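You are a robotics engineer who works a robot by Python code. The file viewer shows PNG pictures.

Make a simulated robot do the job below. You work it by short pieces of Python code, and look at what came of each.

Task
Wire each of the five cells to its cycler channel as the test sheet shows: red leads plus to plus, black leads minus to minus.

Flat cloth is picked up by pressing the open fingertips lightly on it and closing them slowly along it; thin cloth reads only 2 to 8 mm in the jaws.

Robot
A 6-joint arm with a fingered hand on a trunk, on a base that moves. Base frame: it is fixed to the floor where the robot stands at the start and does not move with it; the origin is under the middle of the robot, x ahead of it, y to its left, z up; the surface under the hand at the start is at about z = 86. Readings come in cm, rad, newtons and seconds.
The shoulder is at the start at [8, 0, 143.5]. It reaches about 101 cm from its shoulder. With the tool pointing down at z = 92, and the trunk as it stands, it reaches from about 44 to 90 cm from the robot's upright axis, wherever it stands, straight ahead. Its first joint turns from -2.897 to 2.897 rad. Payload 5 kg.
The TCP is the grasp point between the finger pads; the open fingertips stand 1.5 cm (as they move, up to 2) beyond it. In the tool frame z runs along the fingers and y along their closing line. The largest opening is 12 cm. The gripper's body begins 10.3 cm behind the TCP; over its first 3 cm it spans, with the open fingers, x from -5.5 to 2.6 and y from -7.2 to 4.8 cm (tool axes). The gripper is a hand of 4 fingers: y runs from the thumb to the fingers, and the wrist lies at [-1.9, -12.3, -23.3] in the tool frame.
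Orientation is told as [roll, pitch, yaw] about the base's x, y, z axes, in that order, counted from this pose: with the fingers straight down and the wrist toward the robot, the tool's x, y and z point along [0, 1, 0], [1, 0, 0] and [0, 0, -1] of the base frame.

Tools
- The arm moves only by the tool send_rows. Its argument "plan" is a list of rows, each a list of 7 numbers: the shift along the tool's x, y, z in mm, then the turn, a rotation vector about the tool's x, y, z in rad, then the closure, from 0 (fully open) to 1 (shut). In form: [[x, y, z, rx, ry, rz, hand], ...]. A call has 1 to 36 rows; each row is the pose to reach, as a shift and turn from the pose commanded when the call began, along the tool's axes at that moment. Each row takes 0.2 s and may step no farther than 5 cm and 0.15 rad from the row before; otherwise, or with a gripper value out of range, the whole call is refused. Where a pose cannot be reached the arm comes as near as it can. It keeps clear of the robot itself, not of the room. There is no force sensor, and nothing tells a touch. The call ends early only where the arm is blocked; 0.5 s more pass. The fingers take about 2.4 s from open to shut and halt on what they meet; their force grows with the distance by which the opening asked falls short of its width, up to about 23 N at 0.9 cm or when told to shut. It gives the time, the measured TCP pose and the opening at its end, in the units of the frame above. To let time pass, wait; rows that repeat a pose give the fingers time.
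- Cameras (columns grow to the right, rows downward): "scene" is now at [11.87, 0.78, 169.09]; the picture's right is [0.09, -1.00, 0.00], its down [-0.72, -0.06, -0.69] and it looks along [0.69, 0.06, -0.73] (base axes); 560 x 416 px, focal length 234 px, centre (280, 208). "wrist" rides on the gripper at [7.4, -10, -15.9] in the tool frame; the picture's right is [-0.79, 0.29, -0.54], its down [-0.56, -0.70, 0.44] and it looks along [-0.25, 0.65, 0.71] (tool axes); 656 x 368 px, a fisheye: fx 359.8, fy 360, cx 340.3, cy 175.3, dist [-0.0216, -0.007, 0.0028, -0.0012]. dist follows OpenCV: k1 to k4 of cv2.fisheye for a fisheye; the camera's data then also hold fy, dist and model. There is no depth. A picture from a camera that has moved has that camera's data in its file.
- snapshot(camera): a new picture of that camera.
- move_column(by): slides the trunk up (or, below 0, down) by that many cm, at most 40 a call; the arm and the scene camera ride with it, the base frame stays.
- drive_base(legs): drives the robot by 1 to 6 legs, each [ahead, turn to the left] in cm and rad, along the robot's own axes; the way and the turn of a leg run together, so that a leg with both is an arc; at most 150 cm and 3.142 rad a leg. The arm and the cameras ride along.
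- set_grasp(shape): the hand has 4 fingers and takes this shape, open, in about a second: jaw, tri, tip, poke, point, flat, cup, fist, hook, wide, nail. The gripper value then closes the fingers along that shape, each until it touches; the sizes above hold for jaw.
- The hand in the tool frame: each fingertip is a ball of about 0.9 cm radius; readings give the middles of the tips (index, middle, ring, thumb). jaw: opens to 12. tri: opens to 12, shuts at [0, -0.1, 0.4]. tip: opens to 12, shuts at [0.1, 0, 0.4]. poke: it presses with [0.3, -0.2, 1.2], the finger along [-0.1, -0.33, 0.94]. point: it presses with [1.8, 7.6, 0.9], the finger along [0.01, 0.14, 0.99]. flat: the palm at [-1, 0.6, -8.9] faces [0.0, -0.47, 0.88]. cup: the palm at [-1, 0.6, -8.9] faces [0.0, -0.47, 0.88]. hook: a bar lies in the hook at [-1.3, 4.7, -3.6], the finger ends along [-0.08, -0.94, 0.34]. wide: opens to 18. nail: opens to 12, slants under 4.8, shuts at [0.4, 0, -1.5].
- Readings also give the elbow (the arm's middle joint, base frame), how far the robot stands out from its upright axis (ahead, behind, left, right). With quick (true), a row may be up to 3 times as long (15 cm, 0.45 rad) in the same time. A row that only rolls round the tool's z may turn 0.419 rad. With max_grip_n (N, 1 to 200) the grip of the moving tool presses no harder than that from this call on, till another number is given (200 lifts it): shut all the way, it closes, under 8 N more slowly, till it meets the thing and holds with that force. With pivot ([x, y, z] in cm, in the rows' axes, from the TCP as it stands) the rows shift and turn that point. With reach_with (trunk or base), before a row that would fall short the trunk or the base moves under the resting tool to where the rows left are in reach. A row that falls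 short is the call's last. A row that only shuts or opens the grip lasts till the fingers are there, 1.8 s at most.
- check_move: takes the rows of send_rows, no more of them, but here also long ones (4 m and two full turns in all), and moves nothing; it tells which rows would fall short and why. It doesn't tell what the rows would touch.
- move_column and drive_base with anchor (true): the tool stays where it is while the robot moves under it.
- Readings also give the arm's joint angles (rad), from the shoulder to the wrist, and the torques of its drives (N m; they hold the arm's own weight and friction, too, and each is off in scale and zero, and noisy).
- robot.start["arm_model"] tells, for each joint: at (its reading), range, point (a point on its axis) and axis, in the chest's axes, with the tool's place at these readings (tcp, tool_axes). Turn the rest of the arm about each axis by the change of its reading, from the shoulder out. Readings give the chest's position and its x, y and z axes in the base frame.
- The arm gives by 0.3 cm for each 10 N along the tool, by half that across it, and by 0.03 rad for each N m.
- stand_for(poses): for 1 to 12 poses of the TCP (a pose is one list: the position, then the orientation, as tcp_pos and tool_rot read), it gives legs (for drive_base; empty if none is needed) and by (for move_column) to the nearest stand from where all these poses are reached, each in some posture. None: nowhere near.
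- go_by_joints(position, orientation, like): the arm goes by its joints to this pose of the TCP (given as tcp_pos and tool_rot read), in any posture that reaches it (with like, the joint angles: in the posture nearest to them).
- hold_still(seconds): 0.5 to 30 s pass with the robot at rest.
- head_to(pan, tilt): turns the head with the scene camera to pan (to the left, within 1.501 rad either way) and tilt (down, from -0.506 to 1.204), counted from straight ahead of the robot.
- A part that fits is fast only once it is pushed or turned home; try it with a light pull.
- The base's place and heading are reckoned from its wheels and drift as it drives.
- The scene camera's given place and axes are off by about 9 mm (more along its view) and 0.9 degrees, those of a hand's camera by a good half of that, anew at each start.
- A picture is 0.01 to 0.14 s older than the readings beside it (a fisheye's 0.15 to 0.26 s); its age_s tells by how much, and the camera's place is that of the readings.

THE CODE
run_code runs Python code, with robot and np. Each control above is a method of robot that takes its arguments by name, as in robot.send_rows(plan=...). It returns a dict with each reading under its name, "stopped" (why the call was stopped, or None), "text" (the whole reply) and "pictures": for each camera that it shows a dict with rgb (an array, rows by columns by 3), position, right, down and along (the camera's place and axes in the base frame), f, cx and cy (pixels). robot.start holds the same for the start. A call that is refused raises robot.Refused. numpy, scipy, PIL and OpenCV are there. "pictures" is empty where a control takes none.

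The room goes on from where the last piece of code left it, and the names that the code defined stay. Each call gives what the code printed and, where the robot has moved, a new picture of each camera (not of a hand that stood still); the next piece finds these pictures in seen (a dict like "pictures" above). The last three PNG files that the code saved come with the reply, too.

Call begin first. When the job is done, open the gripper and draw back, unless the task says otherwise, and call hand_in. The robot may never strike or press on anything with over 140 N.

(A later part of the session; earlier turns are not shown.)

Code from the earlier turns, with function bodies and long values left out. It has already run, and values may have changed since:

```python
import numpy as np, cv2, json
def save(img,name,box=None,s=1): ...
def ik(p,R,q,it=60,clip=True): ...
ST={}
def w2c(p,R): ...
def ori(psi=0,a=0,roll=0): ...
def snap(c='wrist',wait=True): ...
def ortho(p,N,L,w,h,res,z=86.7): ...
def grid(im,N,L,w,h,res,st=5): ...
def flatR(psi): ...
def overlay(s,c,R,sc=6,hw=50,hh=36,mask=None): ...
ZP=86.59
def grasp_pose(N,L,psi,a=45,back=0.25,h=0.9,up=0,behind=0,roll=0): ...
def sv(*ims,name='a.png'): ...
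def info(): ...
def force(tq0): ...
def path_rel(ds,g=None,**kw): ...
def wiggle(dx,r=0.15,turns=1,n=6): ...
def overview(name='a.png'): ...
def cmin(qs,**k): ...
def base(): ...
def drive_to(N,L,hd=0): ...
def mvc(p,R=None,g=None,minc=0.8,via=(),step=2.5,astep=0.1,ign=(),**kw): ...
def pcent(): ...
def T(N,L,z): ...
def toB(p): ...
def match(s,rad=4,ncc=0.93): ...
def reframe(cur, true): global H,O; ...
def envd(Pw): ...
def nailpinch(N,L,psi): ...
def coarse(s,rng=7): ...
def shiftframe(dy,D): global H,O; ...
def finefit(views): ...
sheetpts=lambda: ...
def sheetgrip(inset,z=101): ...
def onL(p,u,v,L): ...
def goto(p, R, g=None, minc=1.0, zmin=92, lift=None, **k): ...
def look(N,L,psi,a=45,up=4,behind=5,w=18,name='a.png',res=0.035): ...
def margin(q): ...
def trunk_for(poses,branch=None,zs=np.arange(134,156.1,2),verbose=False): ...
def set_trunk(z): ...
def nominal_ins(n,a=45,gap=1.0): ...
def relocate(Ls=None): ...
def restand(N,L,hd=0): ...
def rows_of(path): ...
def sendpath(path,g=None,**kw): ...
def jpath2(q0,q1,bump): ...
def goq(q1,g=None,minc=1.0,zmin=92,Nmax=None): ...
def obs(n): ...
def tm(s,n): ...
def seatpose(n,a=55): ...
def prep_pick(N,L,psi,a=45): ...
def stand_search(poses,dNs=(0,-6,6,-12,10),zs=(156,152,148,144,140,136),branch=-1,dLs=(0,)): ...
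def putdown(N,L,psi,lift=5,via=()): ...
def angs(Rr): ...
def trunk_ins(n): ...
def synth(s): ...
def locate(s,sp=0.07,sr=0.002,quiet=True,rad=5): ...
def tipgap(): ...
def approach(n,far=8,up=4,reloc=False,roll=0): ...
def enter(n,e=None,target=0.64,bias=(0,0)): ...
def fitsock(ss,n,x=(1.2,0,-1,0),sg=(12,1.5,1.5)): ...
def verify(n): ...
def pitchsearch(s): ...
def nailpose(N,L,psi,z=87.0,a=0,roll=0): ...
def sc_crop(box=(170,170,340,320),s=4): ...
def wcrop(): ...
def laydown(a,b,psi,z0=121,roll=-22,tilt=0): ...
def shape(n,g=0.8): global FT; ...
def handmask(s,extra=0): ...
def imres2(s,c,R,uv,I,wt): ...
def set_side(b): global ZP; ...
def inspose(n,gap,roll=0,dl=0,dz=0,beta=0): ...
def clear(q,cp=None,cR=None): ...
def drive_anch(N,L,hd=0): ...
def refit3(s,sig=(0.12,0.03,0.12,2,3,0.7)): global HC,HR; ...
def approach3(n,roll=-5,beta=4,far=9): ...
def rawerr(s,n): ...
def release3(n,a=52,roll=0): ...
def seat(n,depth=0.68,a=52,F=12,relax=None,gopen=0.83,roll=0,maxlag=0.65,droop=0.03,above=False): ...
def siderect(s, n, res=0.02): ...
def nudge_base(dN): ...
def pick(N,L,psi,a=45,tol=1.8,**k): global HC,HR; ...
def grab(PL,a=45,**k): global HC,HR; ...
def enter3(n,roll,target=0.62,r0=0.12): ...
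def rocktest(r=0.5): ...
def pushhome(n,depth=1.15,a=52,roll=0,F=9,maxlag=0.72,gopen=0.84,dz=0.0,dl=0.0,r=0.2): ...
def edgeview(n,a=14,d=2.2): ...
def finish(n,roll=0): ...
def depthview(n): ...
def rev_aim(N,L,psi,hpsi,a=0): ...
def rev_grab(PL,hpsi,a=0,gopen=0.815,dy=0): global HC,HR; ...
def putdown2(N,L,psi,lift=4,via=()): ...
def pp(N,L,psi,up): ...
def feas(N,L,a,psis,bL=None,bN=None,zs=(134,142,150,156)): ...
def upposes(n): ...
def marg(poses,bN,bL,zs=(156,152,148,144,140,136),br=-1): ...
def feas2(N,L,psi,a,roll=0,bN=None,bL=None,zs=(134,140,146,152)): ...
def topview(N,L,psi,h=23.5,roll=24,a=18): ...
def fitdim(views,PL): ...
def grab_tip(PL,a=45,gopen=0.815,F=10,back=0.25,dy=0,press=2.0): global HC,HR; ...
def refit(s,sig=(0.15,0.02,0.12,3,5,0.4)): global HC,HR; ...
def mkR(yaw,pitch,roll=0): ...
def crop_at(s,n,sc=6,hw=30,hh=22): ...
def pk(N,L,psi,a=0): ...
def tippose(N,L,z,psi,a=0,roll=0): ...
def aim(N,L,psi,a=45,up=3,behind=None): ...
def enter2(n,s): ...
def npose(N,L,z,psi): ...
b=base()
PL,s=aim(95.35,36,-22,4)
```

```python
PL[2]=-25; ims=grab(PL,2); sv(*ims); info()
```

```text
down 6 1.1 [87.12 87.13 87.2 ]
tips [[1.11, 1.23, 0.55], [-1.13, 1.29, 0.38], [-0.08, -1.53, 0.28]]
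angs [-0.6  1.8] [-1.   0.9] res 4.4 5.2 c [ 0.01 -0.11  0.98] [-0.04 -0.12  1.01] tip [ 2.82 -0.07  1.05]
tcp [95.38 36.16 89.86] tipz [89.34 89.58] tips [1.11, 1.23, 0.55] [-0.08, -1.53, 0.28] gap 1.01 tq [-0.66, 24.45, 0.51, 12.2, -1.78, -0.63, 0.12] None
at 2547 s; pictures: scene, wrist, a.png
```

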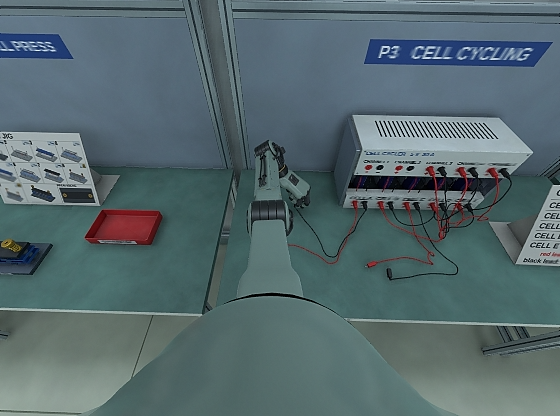

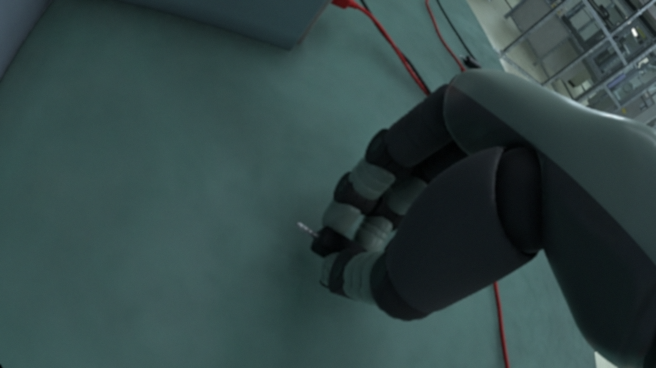

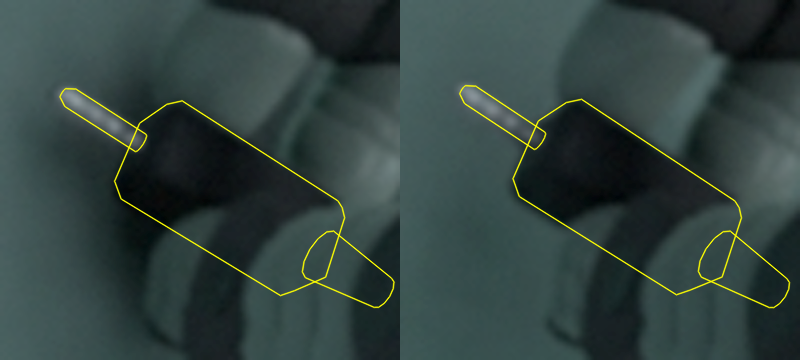

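```python
n='2-'; mvc(T(90,33,94),ori(0,6,-3),step=1.2); set_trunk(150); goto(T(83,26,104),ori(15,8,-6),step=1.2); set_trunk(155); goto(T(82,8,111),ori(5,8,-5),step=1.2); print(tipgap())
s,im=approach3(n,roll=-5); sv(im); info()
for bt in (4,7):
    q=ik(*w2c(*inspose(n,-0.7,-5,beta=bt)),ST['q'])[0]; print(bt,clear(q),round(margin(q),2))
```

```text
2.76
margin -5.0 156.0
refit [-0.8  0.6] c [-0.04 -0.13  1.04] tip [ 2.81 -0.08  1.06] res 11.5 [ 1.23  1.29 -1.53]
loc 19 [ 0.23  0.07 -0.07] [ 1.1 -0.1  1.7] rms 0.14
err [-7.8  -0.02 -0.  ] [-0.  4.]
tcp [ 85.66  -3.18 110.17] tipz [109.98 109.68] tips [1.13, 1.2, 0.39] [0.0, -1.52, 0.35] gap 0.81 tq [-0.94, 20.22, 0.18, 14.49, -1.46, 0.7, 0.01] None
4 {'cycler': (0.5, 2), 'sheet': (37.4, 2), 'wall': (16.2, 21), 'table': (25.1, 11)} 0.59
7 {'cycler': (0.8, 2), 'sheet': (37.3, 2), 'wall': (17.1, 21), 'table': (24.9, 11)} 0.66
at 2563 s; pictures: scene, wrist, a.png
```

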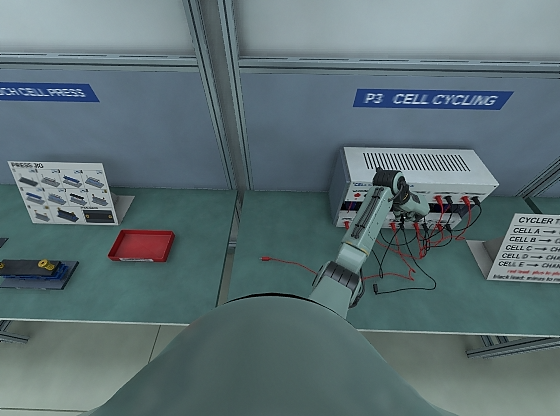

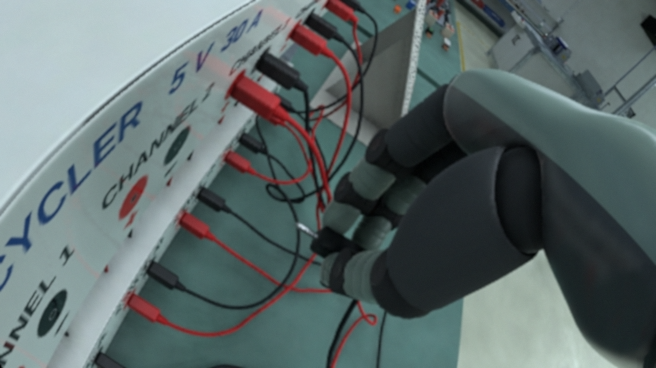

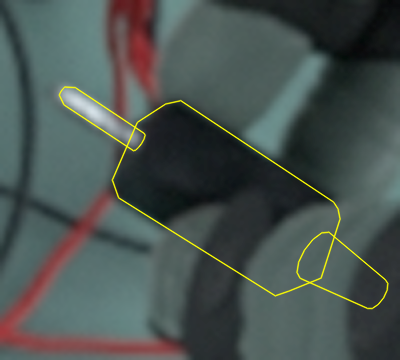

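```python
ok,ims=enter3(n,-5); print(ok,ST['depth'],ST['lag']); d=rocktest(); sv(*ims)
```

```text
refit [-0.6  0.4] c [-0.05 -0.13  1.04] tip [ 2.81 -0.1   1.06] res 11.4 [ 1.2   1.24 -1.52]
beta 3.9 mid 16 [-6.31  0.04  0.09] bias [ 0.16  0.08 -0.05]
end clearance (0.7, 2) (37.3, 2)
pre [-0.52 -0.1  -0.  ]
cmd 0.05 [ 0.07 -0.   -0.09] [ 0.  1. -1.] [[1.07, 1.13], [-1.15, 1.19], [0.01, -1.55]]
cmd 0.35 [ 0.26 -0.04 -0.05] [ 4.  1. -1.] [[1.07, 1.13], [-1.1, 1.13], [0.01, -1.55]]
cmd 0.60 [0.56 0.09 0.03] [ 4.  0. -1.] [[1.07, 1.13], [-1.1, 1.13], [0.04, -1.6]]
cmd 0.85 [ 0.68 -0.04 -0.01] [ 6.  1. -1.] [[1.07, 1.13], [-1.1, 1.13], [0.04, -1.6]]
True 0.6770709731264846 0.1729290268735154
rock [[-0.14, 0.13, 2.34, 0.05], [-0.28, -0.12, -6.79, 0.01]] diff [0.14 0.25 9.12 0.04]
at 2580 s; pictures: scene, wrist, a.png
```

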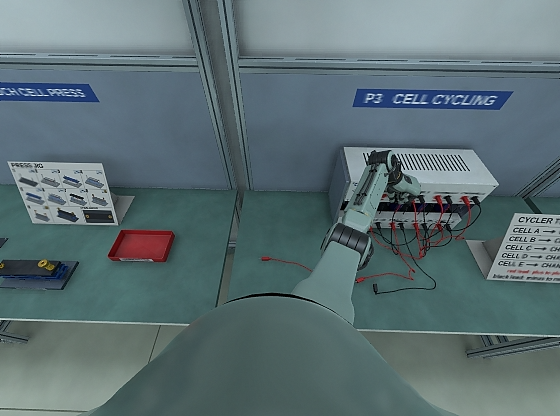

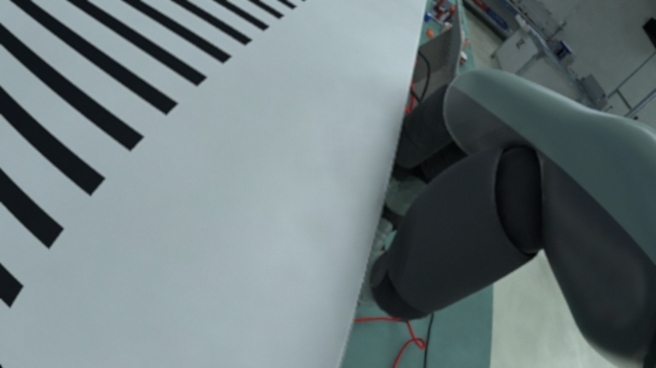

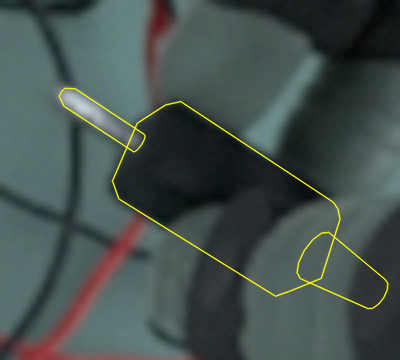

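```python
wiggle(0.2,r=0.12); wiggle(0.15,r=0.12); ST['lag']=0.27
x,c,im=release3(n,roll=0); sv(im)
```

```text
in socket [ 0.66 -0.01 -2.54  0.59]
at 2593 s; pictures: scene, wrist, a.png
```

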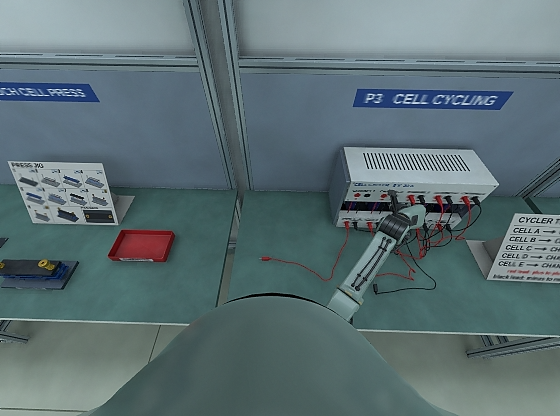

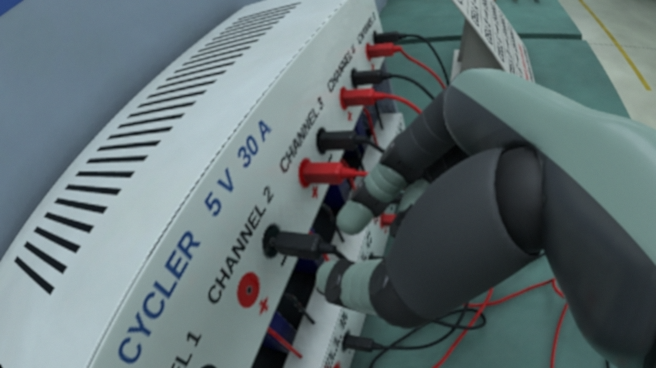

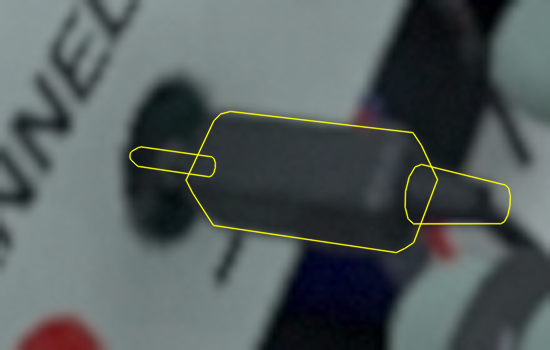

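```python
ok2,ims2=seat(n,0.72,droop=0.15,above=True,roll=0); print(ok2); path_rel([[-0.3,0,0.8],[-1.5,0,2]]); x,im=depthview(n); sv(*ims2,im)
s=edgeview(n); print(fitsock([s],n)[0].round(2)); save(np.hstack([siderect(s,'2-'),siderect(s,'3+'),siderect(s,'3-')]),'b.png')
```

```text
regrip at [-2.42  0.01 -0.26] [ 2. -0. -1.]
-2.41/0.29/2N -2.30/0.47/5N -2.23/0.61/8N -1.98/0.56/7N -1.77/0.54/9N -1.67/0.65/6N [-1.67  0.01 -0.1 ] [[0.23, 1.28], [0.02, -1.43]]
True
depth 2- [ 1.05  0.3   3.15 -2.15]
[ 1.29  6.49  0.81 -1.07]
at 2620 s; pictures: scene, wrist, a.png, b.png
```

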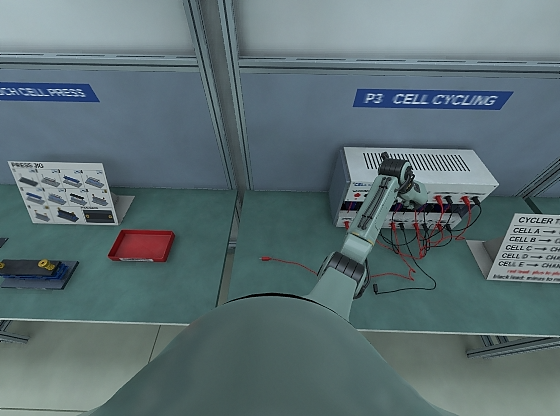

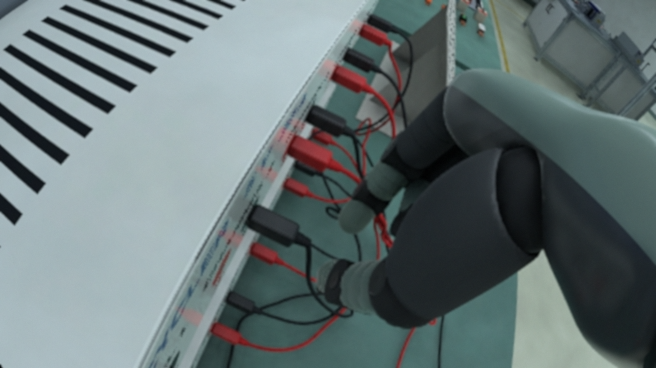

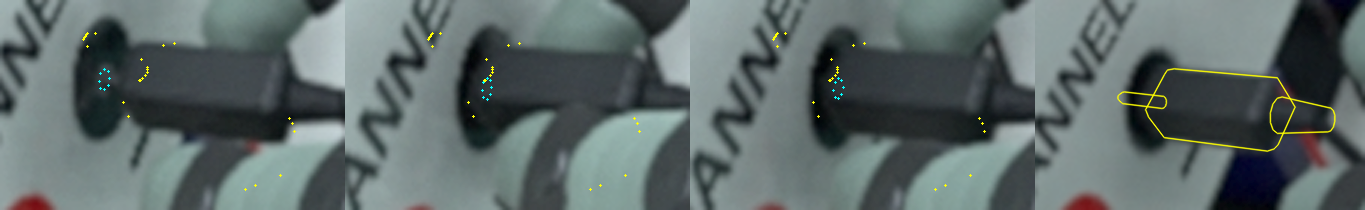

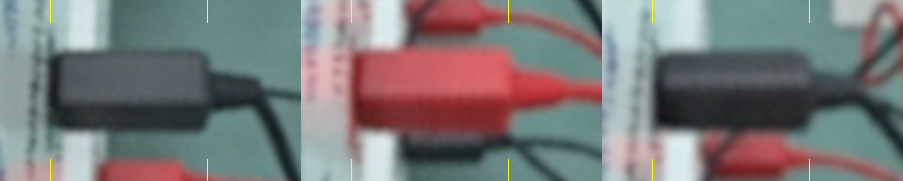

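```python
path_rel([[-3,0,1],[-6,0,2]]); goto(T(76,10,114),ori(40,12,-5)); goto(T(76,42,108),ori(80,8,-5)); S=overview('b.png'); shape('tri'); set_trunk(prep_pick(77.5,55,85,0))
s=look(77.5,55,85,0,up=4,behind=3.5,w=14,name='a.png',res=0.025)
```

```text
pick margin 0.27 140.0
at 2635 s; pictures: scene, wrist, b.png, a.png
```

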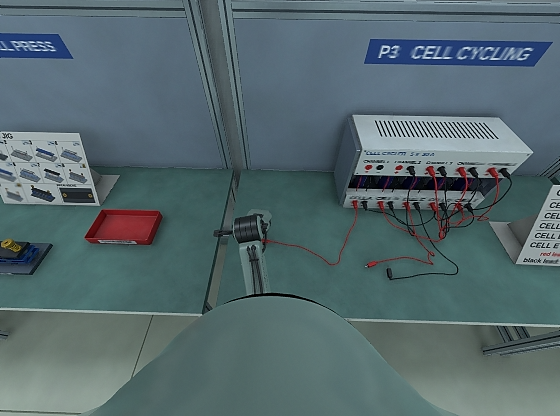

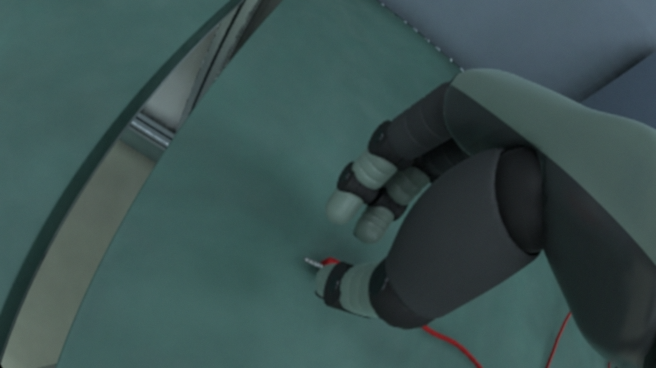

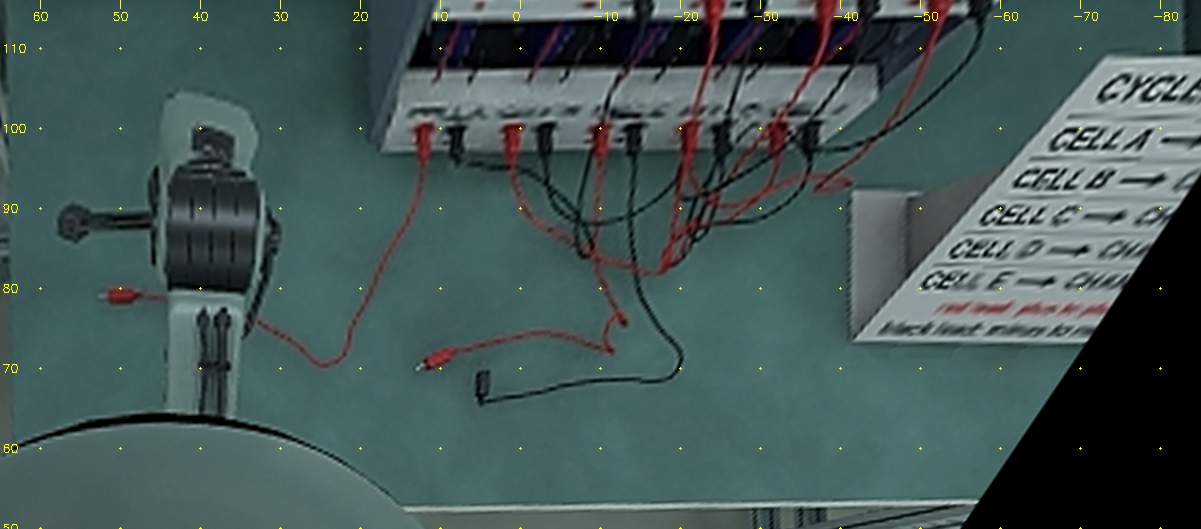

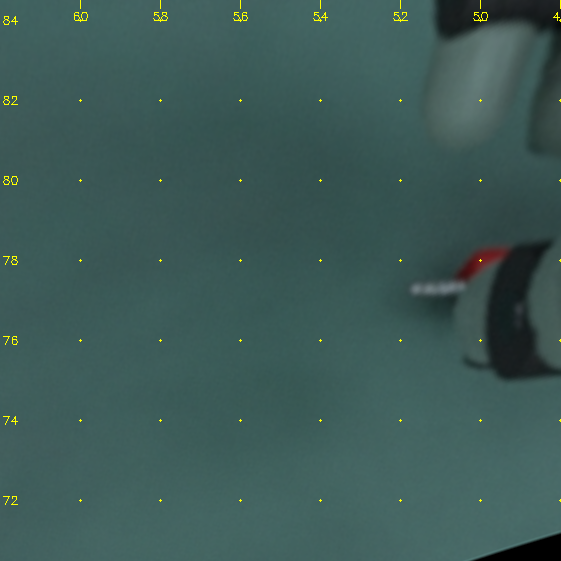

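```python
PL,s=aim(77.5,48.8,92,0); im=overlay(s,T(PL[0],PL[1],ZP),flatR(PL[2]),4,hh=45)
assert np.abs(PL-[77.5,48.8,92]).dot([1,1,0.07])<1.2
ims=grab(PL,2); sv(im,*ims); info()
```

```text
[(np.float64(5.8), [77.49, 48.75, 91.79]), (np.float64(5.8), [77.49, 48.75, 91.79])]
down 5 3.0 [87.08 86.94 87.13]
tips [[1.05, 1.22, 0.53], [-1.13, 1.27, 0.39], [0.01, -1.48, 0.39]]
angs [1.5 2.6] [1.1 2.9] res 6.4 6.7 c [-0.08 -0.13  1.  ] [-0.09 -0.13  0.99] tip [ 2.77 -0.19  1.13]
tcp [77.4  48.79 90.07] tipz [89.59 89.68] tips [1.05, 1.22, 0.53] [0.01, -1.48, 0.39] gap 0.79 tq [-0.48, 10.03, 0.2, 14.0, 0.07, 1.12, -0.09] None
at 2646 s; pictures: scene, wrist, a.png
```

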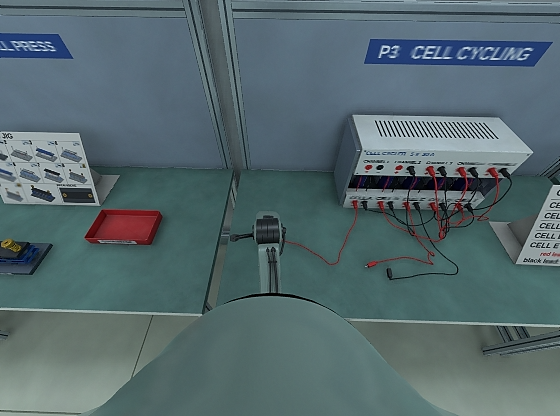

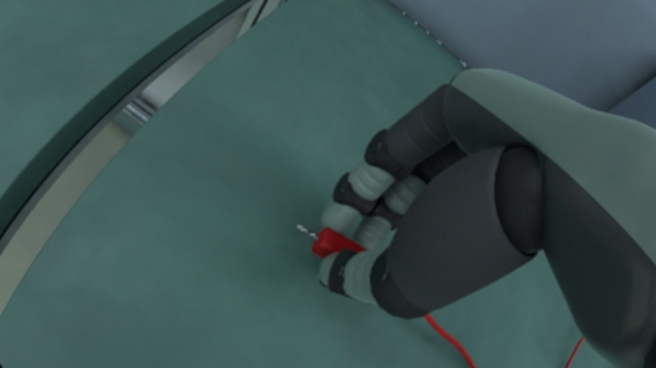

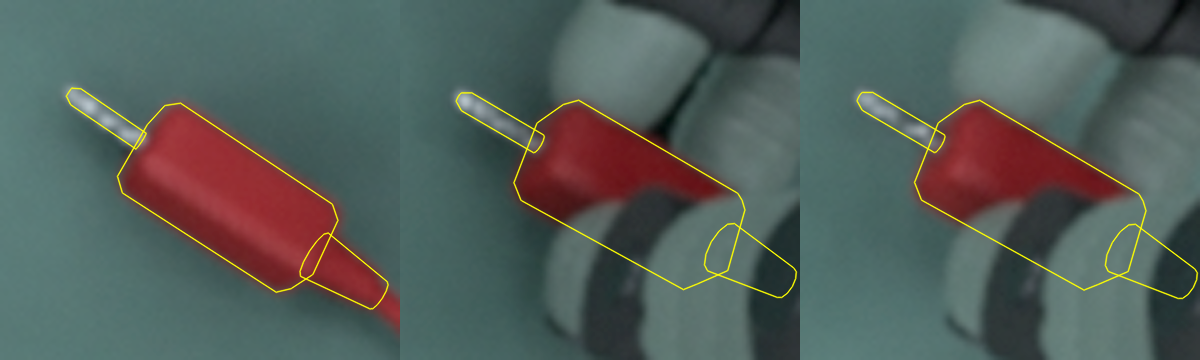

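```python
n='2+'; mvc(T(78,46,97),ori(88,3,-3),step=1.2); set_trunk(154); goto(T(81,38,110),ori(65,8,-8),step=1.2); goto(T(84,22,116),ori(25,10,-8),step=1.2); goto(T(83,6,113),ori(5,8,-5),step=1.2); print(tipgap())
s,im=approach3(n,roll=-7); sv(im); info()
for bt in (2,4,7):
    q=ik(*w2c(*inspose(n,-0.7,-7,beta=bt)),ST['q'])[0]; print(bt,clear(q),round(margin(q),2))
```

```text
2.86
margin 0.35 154.0
refit [ 0.9 -0.1] c [-0.16 -0.14  1.04] tip [ 2.69 -0.18  1.03] res 12.2 [ 1.22  1.14 -1.64]
loc 19 [ 0.17 -0.02 -0.08] [-0.3 -1.3  0.8] rms 0.16
err [-7.86 -0.03 -0.06] [-0.1  4.2]
tcp [ 85.73   0.88 110.11] tipz [109.81 109.5 ] tips [1.05, 1.22, 0.53] [0.04, -1.64, 0.42] gap 0.8 tq [-1.06, 20.84, 0.05, 14.47, -1.73, 0.72, -0.04] None
2 {'cycler': (0.3, 2), 'sheet': (41.5, 2), 'wall': (15.0, 21), 'table': (25.1, 11)} 0.59
4 {'cycler': (0.5, 2), 'sheet': (41.4, 2), 'wall': (15.6, 21), 'table': (25.0, 11)} 0.6
7 {'cycler': (0.8, 2), 'sheet': (41.4, 2), 'wall': (16.4, 21), 'table': (24.9, 11)} 0.62
at 2664 s; pictures: scene, wrist, a.png
```

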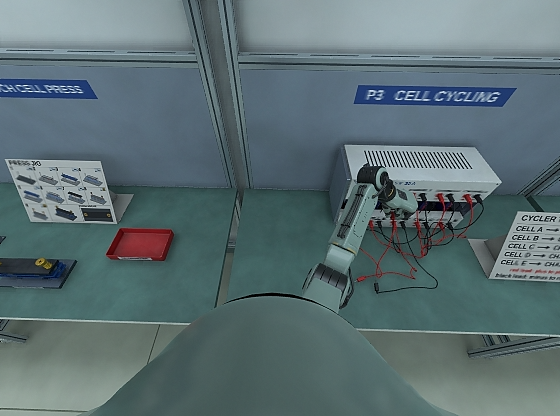

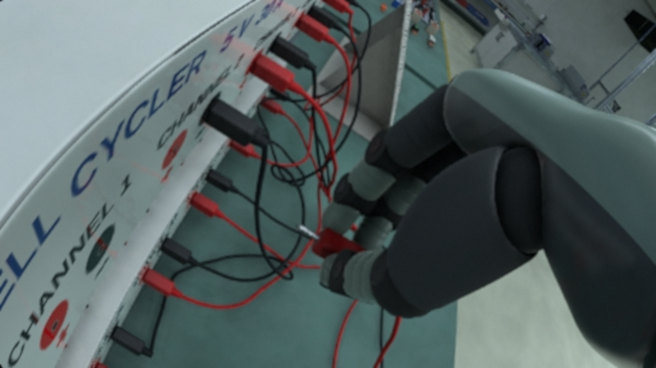

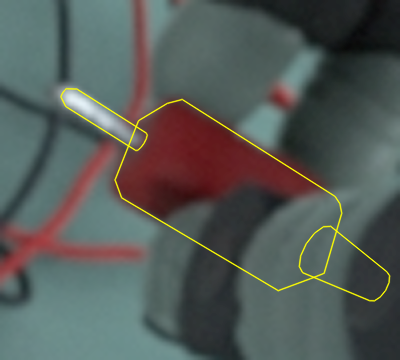

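```python
ok,ims=enter3(n,-7); print(ok,ST['depth'],ST['lag']); d=rocktest(); sv(*ims)
```

```text
refit [ 0.8 -0.4] c [-0.13 -0.14  1.05] tip [ 2.73 -0.18  1.04] res 11.0 [ 1.22  1.14 -1.64]
beta 4.6 mid 14 [-6.38  0.   -0.04] bias [ 0.26  0.07 -0.04]
end clearance (0.8, 2) (41.3, 2)
pre [-0.48  0.1   0.08]
cmd 0.05 [ 0.04  0.02 -0.09] [ 2.  0. -1.] [[1.05, 1.22], [-1.2, 1.25], [-0.08, -1.59]]
cmd 0.35 [0.34 0.08 0.05] [ 3.  1. -0.] [[1.05, 1.22], [-1.22, 1.33], [0.02, -1.52]]
cmd 0.60 [0.59 0.08 0.01] [ 2.  1. -1.] [[1.05, 1.22], [-1.08, 1.25], [0.02, -1.52]]
cmd 0.85 [ 0.66 -0.03  0.06] [ 5.  0. -2.] [[1.05, 1.22], [-1.21, 1.18], [-0.03, -1.62]]
True 0.6636632390087744 0.18633676099122554
rock [[-0.03, 0.15, 4.29, -0.11], [-0.27, -0.25, -5.05, 0.15]] diff [ 0.24  0.4   9.34 -0.26]
at 2681 s; pictures: scene, wrist, a.png
```

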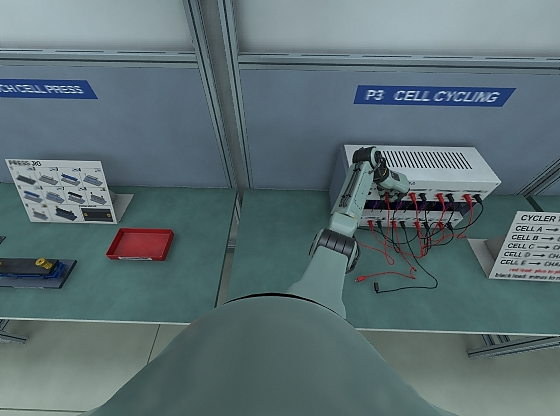

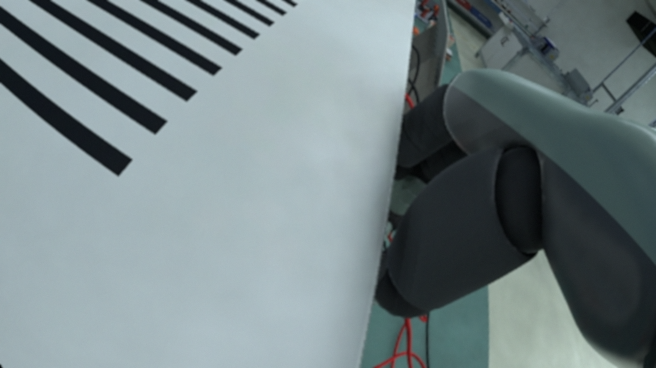

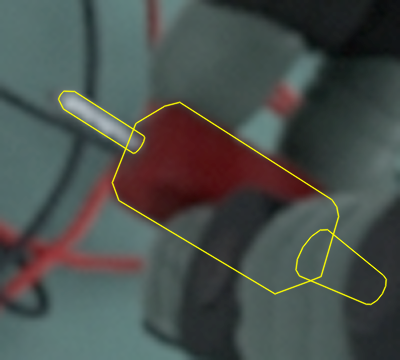

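```python
wiggle(0.3,r=0.1); ST['lag']=0.25
x,c,im=release3(n,roll=-10); sv(im)
```

```text
in socket [ 0.62 -8.55 -2.66  0.12]
at 2692 s; pictures: scene, wrist, a.png
```

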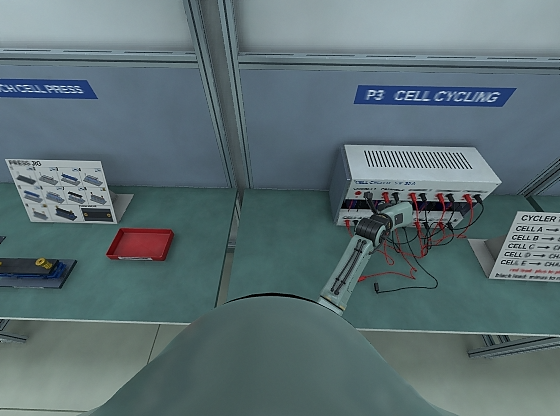

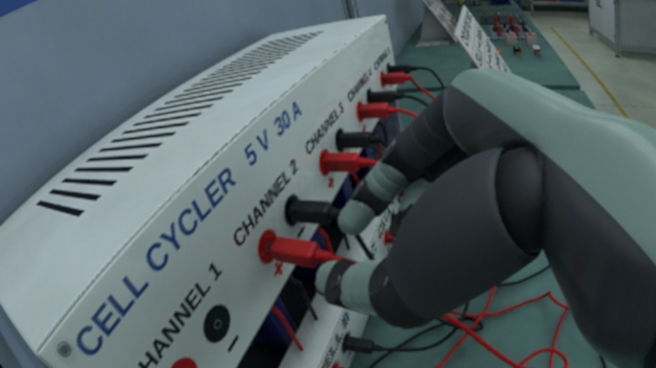

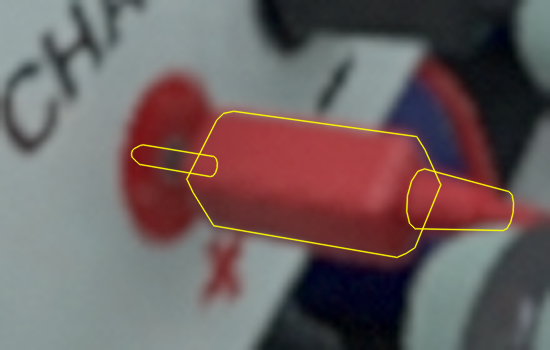

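```python
ok2,ims2=seat(n,0.7,droop=0.15,above=True,roll=-12); print(ok2); path_rel([[-0.3,0,0.8],[-1.5,0,2]]); x,im=depthview(n); sv(*ims2,im)
s=edgeview(n); print(fitsock([s],n)[0].round(2)); save(np.hstack([siderect(s,'2+'),siderect(s,'2-'),siderect(s,'3+'),siderect(s,'3-')]),'b.png')
```

```text
regrip at [-2.62  0.07 -0.18] [-1.  0.  0.]
-2.53/0.21/4N -2.45/0.43/9N -2.33/0.51/9N -2.06/0.44/7N -1.85/0.43/5N -1.77/0.55/10N [-1.77 -0.03 -0.08] [[0.21, 1.44], [0.11, -1.4]]
True
depth 2+ [ 1.22 -9.62 -0.96  2.14]
[ 1.25 -2.42 -1.11  1.35]
at 2720 s; pictures: scene, wrist, a.png, b.png
```

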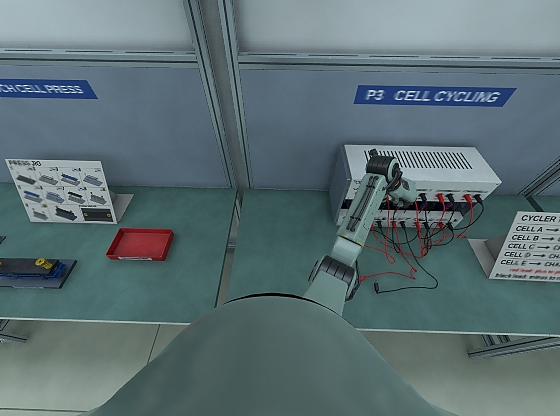

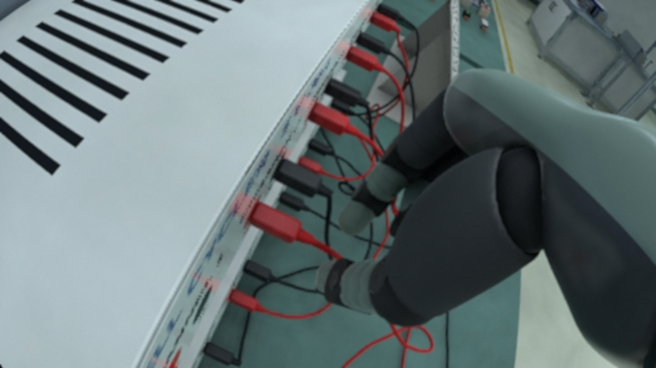

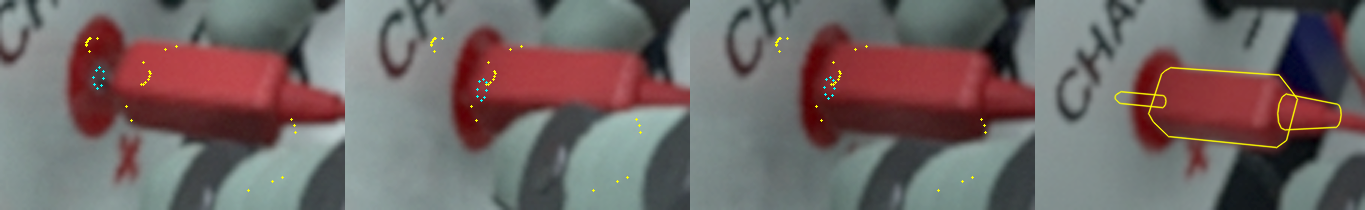

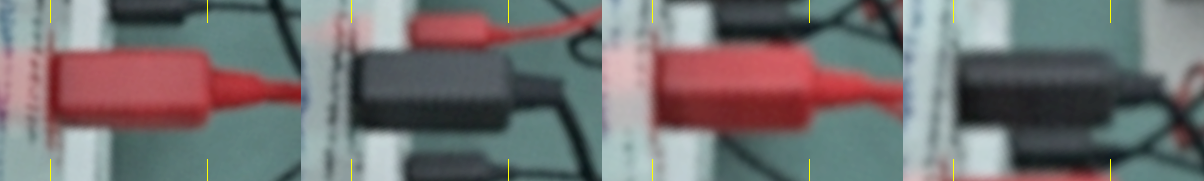

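```python
path_rel([[-3,0,1],[-6,0,2]]); goto(T(76,12,114),ori(40,12,-5)); goto(T(76,36,112),ori(60,8,-5)); S=overview('b.png')
goto(T(66,-2,106),ori(20,25,18)); s=snap(); save(grid(ortho(s,78,0,44,36,0.05,86.5),78,0,44,36,0.05,4),'a.png')
```

```text
at 2731 s; pictures: scene, wrist, b.png, a.png
```

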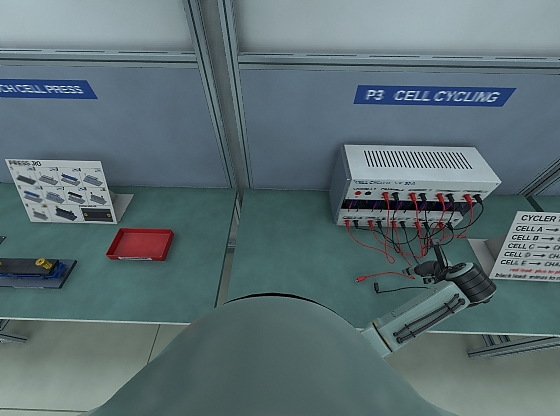

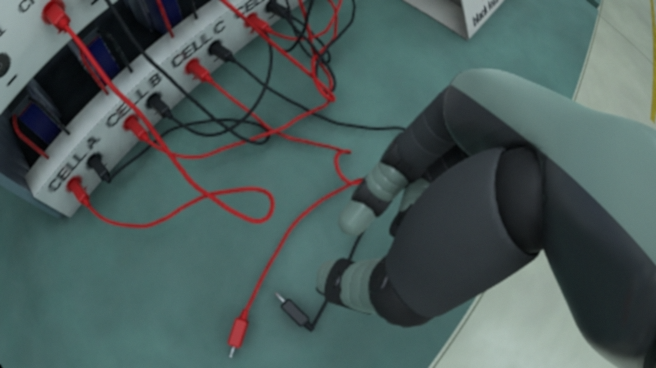

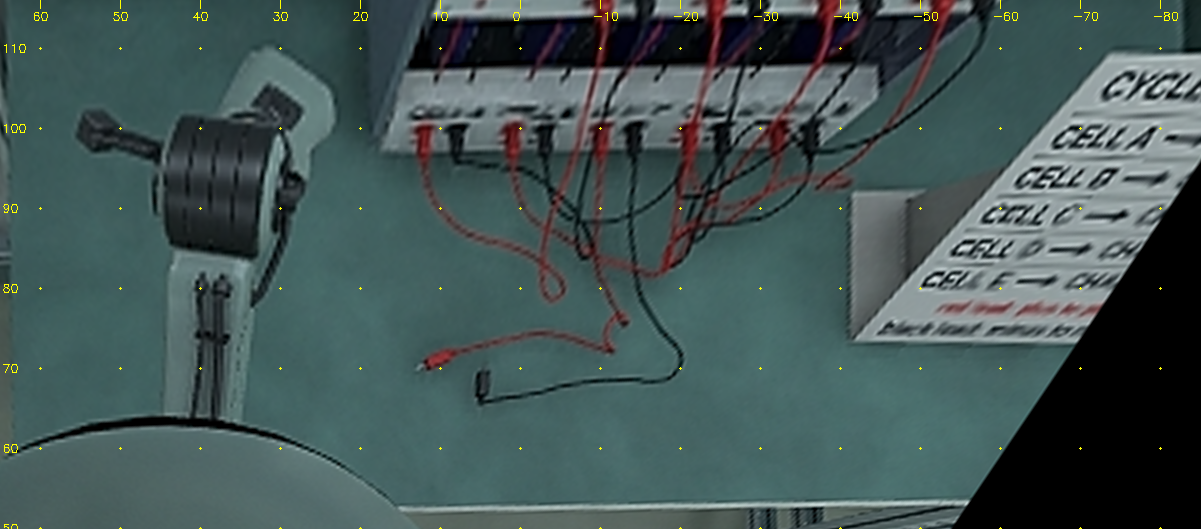

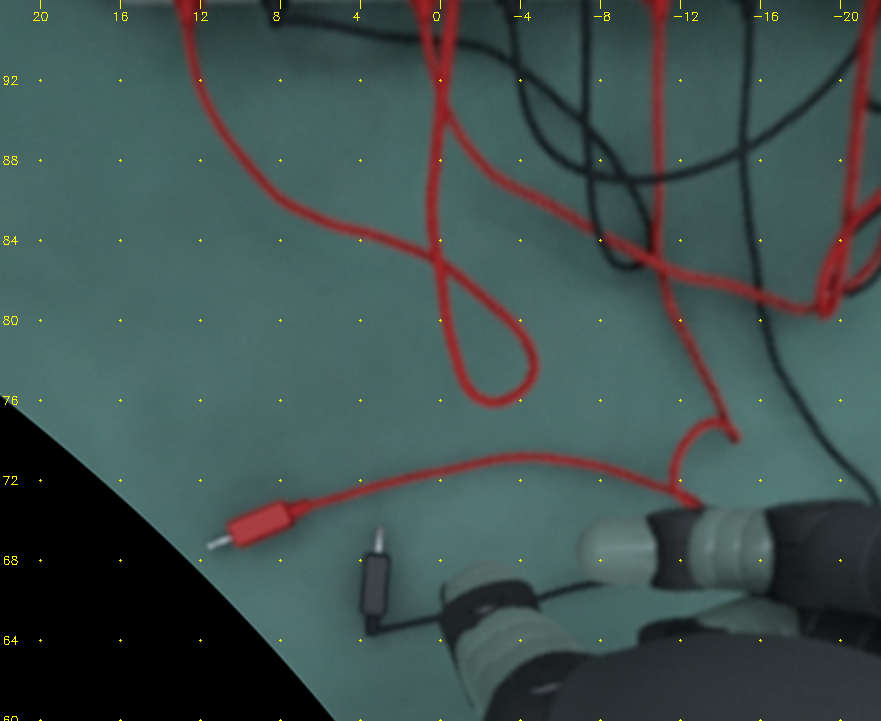

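```python
shape('tri'); z=prep_pick(69.8,9.0,110,0); set_trunk(z); PL,s=aim(69.8,9.0,110,0); im=overlay(s,T(PL[0],PL[1],ZP),flatR(PL[2]),4,hh=45); sv(im)
assert np.abs(PL-[69.8,9.0,110]).dot([1,1,0.07])<1.2
ims=grab(PL,2,back=0.25); sv(im,*ims); info()
```

```text
pick margin 0.35 154.0
[(np.float64(6.2), [69.73, 8.86, 112.51]), (np.float64(6.2), [69.73, 8.86, 112.51])]
down 5 4.5 [86.98 87.04 87.13]
tips [[1.18, 1.09, 0.47], [-1.12, 1.18, 0.39], [-0.03, -1.69, 0.36]]
angs [1.5 2.3] [1.9 3.3] res 7.0 5.9 c [ 0.3  -0.23  0.99] [ 0.27 -0.25  1.03] tip [ 3.12 -0.35  1.19]
tcp [69.93  8.54 89.71] tipz [89.28 89.35] tips [1.18, 1.09, 0.47] [-0.03, -1.69, 0.36] gap 0.7 tq [-0.93, 15.94, -0.39, 13.41, 1.91, -0.17, -0.01] None
at 2749 s; pictures: scene, wrist, a.png
```

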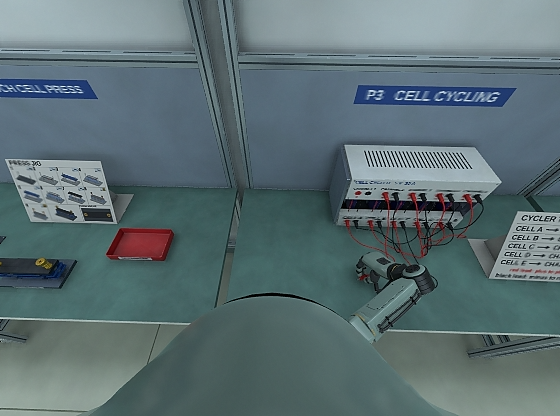

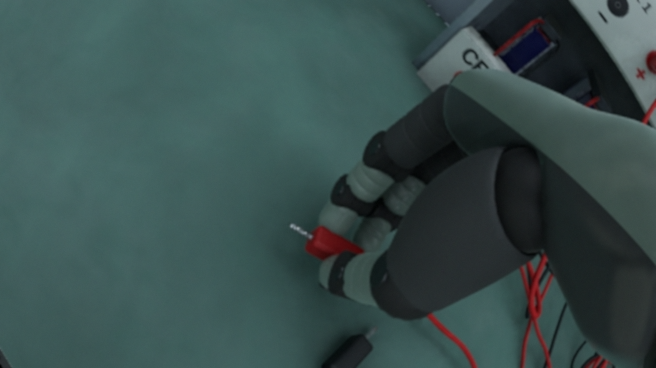

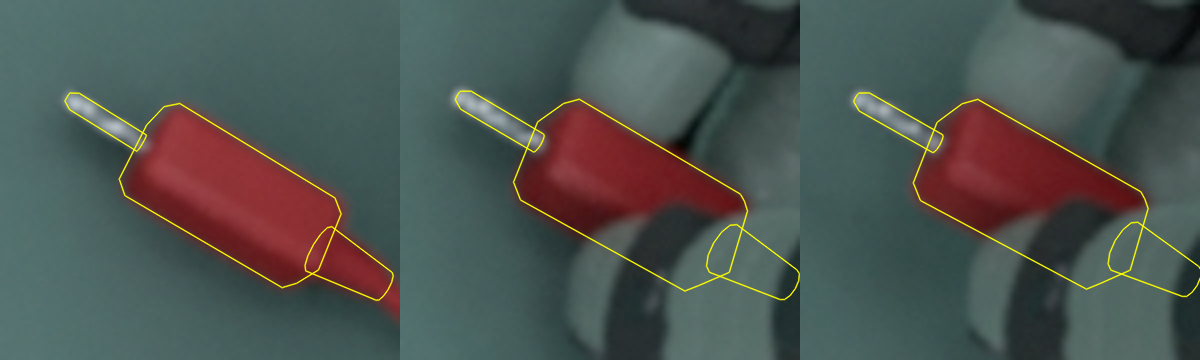

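```python
n='1+'; mvc(T(72,9,99),ori(105,3,-3),step=1.0); goto(T(76,11,106),ori(60,8,-8),step=1.0); goto(T(80,12,109),ori(12,8,-6),step=1.0); print(tipgap())
s,im=approach3(n,roll=-5); sv(im); info()
for bt in (2,4,7):
    q=ik(*w2c(*inspose(n,-0.7,-5,beta=bt)),ST['q'])[0]; print(bt,clear(q),round(margin(q),2))
```

```text
2.7800000000000002
margin 0.34 156.0
refit [ 1.5 -0.2] c [ 0.24 -0.26  1.13] tip [ 3.1  -0.34  1.12] res 10.7 [ 1.09  1.18 -1.69]
loc 13 [ 0.18 -0.03 -0.03] [ 0.7 -0.9  0.5] rms 0.22
err [-7.86  0.1  -0.19] [0.1 3.9]
tcp [ 85.07  11.62 110.08] tipz [109.78 109.58] tips [1.18, 1.09, 0.47] [-0.03, -1.69, 0.36] gap 0.67 tq [-1.02, 18.17, -0.53, 13.78, -1.93, 0.63, -0.03] None
2 {'cycler': (0.8, 2), 'sheet': (51.7, 2), 'wall': (15.4, 21), 'table': (25.3, 11)} 0.42
4 {'cycler': (0.9, 2), 'sheet': (51.7, 2), 'wall': (16.0, 21), 'table': (25.2, 11)} 0.43
7 {'cycler': (1.2, 2), 'sheet': (51.6, 2), 'wall': (16.9, 21), 'table': (25.0, 11)} 0.46
at 2760 s; pictures: scene, wrist, a.png
```

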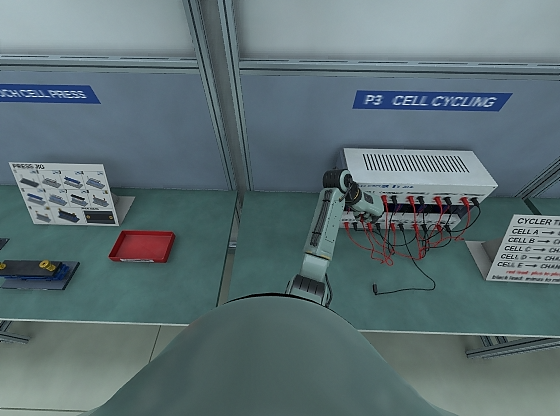

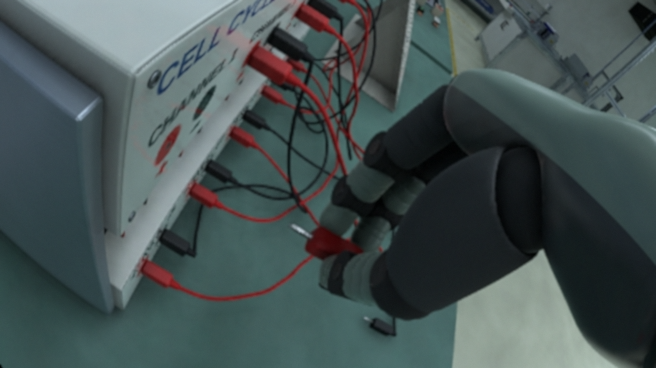

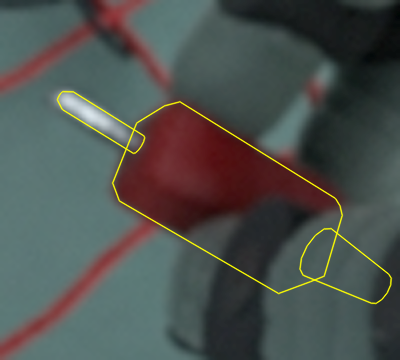

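```python
ok,ims=enter3(n,-5); print(ok,ST['depth'],ST['lag']); d=rocktest(); sv(*ims)
```

```text
refit [1.4 0. ] c [ 0.24 -0.26  1.13] tip [ 3.1  -0.34  1.13] res 10.3 [ 1.09  1.18 -1.69]
beta 4.7 mid 6 [-6.27 -0.05  0.03] bias [ 0.14 -0.04  0.03]
end clearance (1.1, 2) (51.7, 2)
pre [-0.61 -0.01  0.23]
cmd 0.05 [0.13 0.   0.14] [ 1. -0. -1.] [[1.18, 1.09], [-1.12, 1.18], [0.01, -1.73]]
cmd 0.35 [ 0.24 -0.12  0.07] [ 3. -1. -1.] [[1.18, 1.09], [-1.12, 1.18], [0.01, -1.73]]
cmd 0.60 [ 0.37 -0.17  0.12] [ 5.  1. -1.] [[1.18, 1.09], [-1.12, 1.18], [0.01, -1.73]]
cmd 0.85 [ 0.6  -0.02  0.16] [3. 0. 0.] [[1.18, 1.09], [-1.12, 1.18], [0.01, -1.73]]
True 0.6025118171059058 0.24748818289409413
rock [[-0.28, 0.07, 4.22, -0.03], [-0.3, -0.37, -2.52, 0.0]] diff [ 0.03  0.44  6.74 -0.03]
at 2778 s; pictures: scene, wrist, a.png
```

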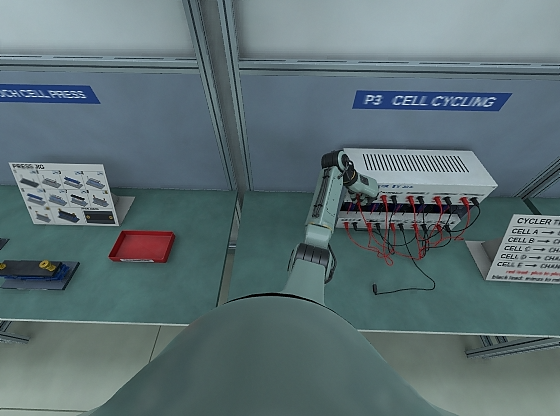

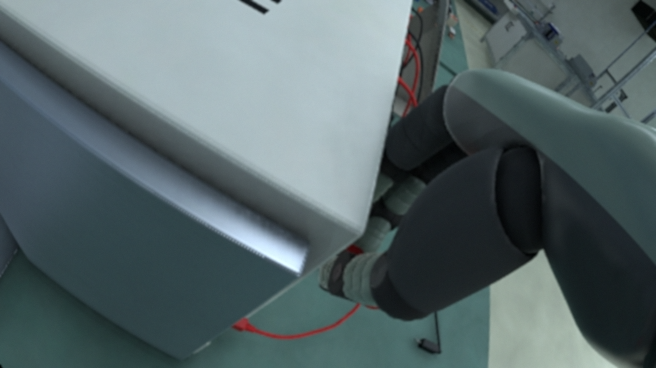

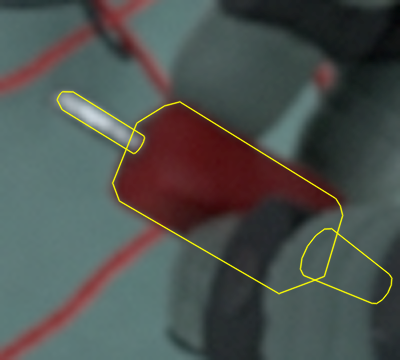

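```python
tq=np.array(ST['r']['joint torques']); wiggle(0.25,r=0.12); wiggle(0.2,r=0.12); print(force(tq).round(0)); ST['lag']=0.3
x,c,im=release3(n,roll=0); sv(im)
```

```text
[ 6. -0. -1.]
in socket [ 0.67 -2.86 -4.41  3.82]
at 2791 s; pictures: scene, wrist, a.png
```

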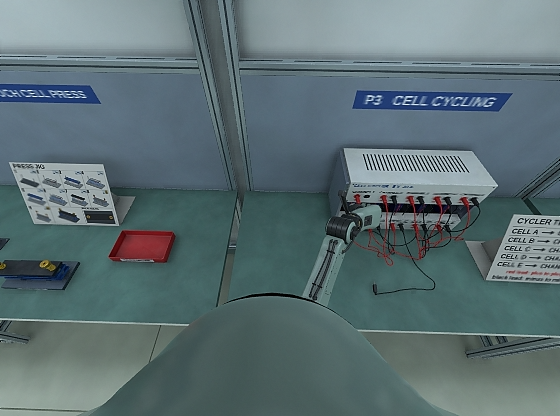

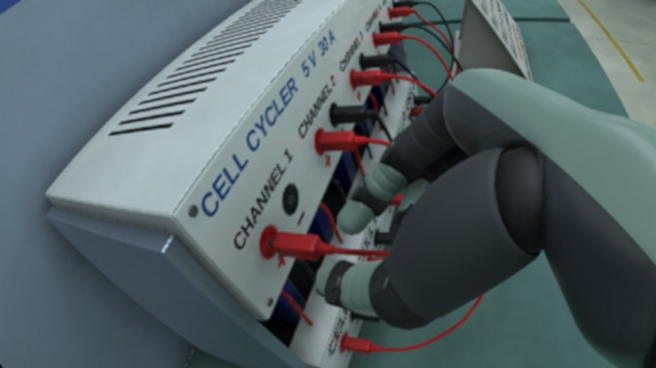

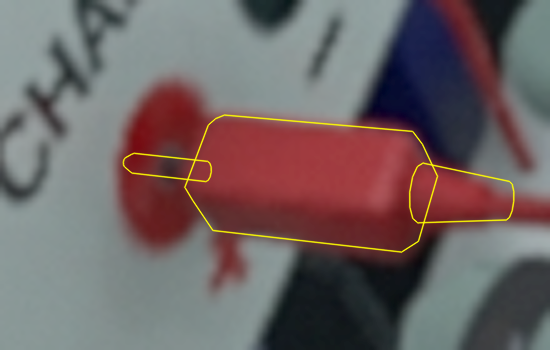

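```python
ok2,ims2=seat(n,0.7,droop=0.18,above=True,roll=0); print(ok2); path_rel([[-0.3,0,0.8],[-1.5,0,2]]); x,im=depthview(n); sv(*ims2,im)
s=edgeview(n); print(fitsock([s],n)[0].round(2)); save(np.hstack([siderect(s,'1+'),siderect(s,'2+'),siderect(s,'2-')]),'b.png')
```

```text
regrip at [-2.59 -0.1  -0.14] [-3.  1.  1.]
-2.50/0.20/6N -2.33/0.34/8N -2.27/0.47/8N -1.93/0.33/6N -1.84/0.44/11N -1.69/0.50/13N -1.53/0.54/10N -1.41/0.62/9N -1.19/0.60/15N [-1.19 -0.09 -0.02] [[0.22, 1.35], [0.12, -1.35]]
True
depth 1+ [ 1.2  -2.31 -0.11  1.22]
(few patches)[ 1.27  1.97 -1.52  0.72]
at 2824 s; pictures: scene, wrist, a.png, b.png
```

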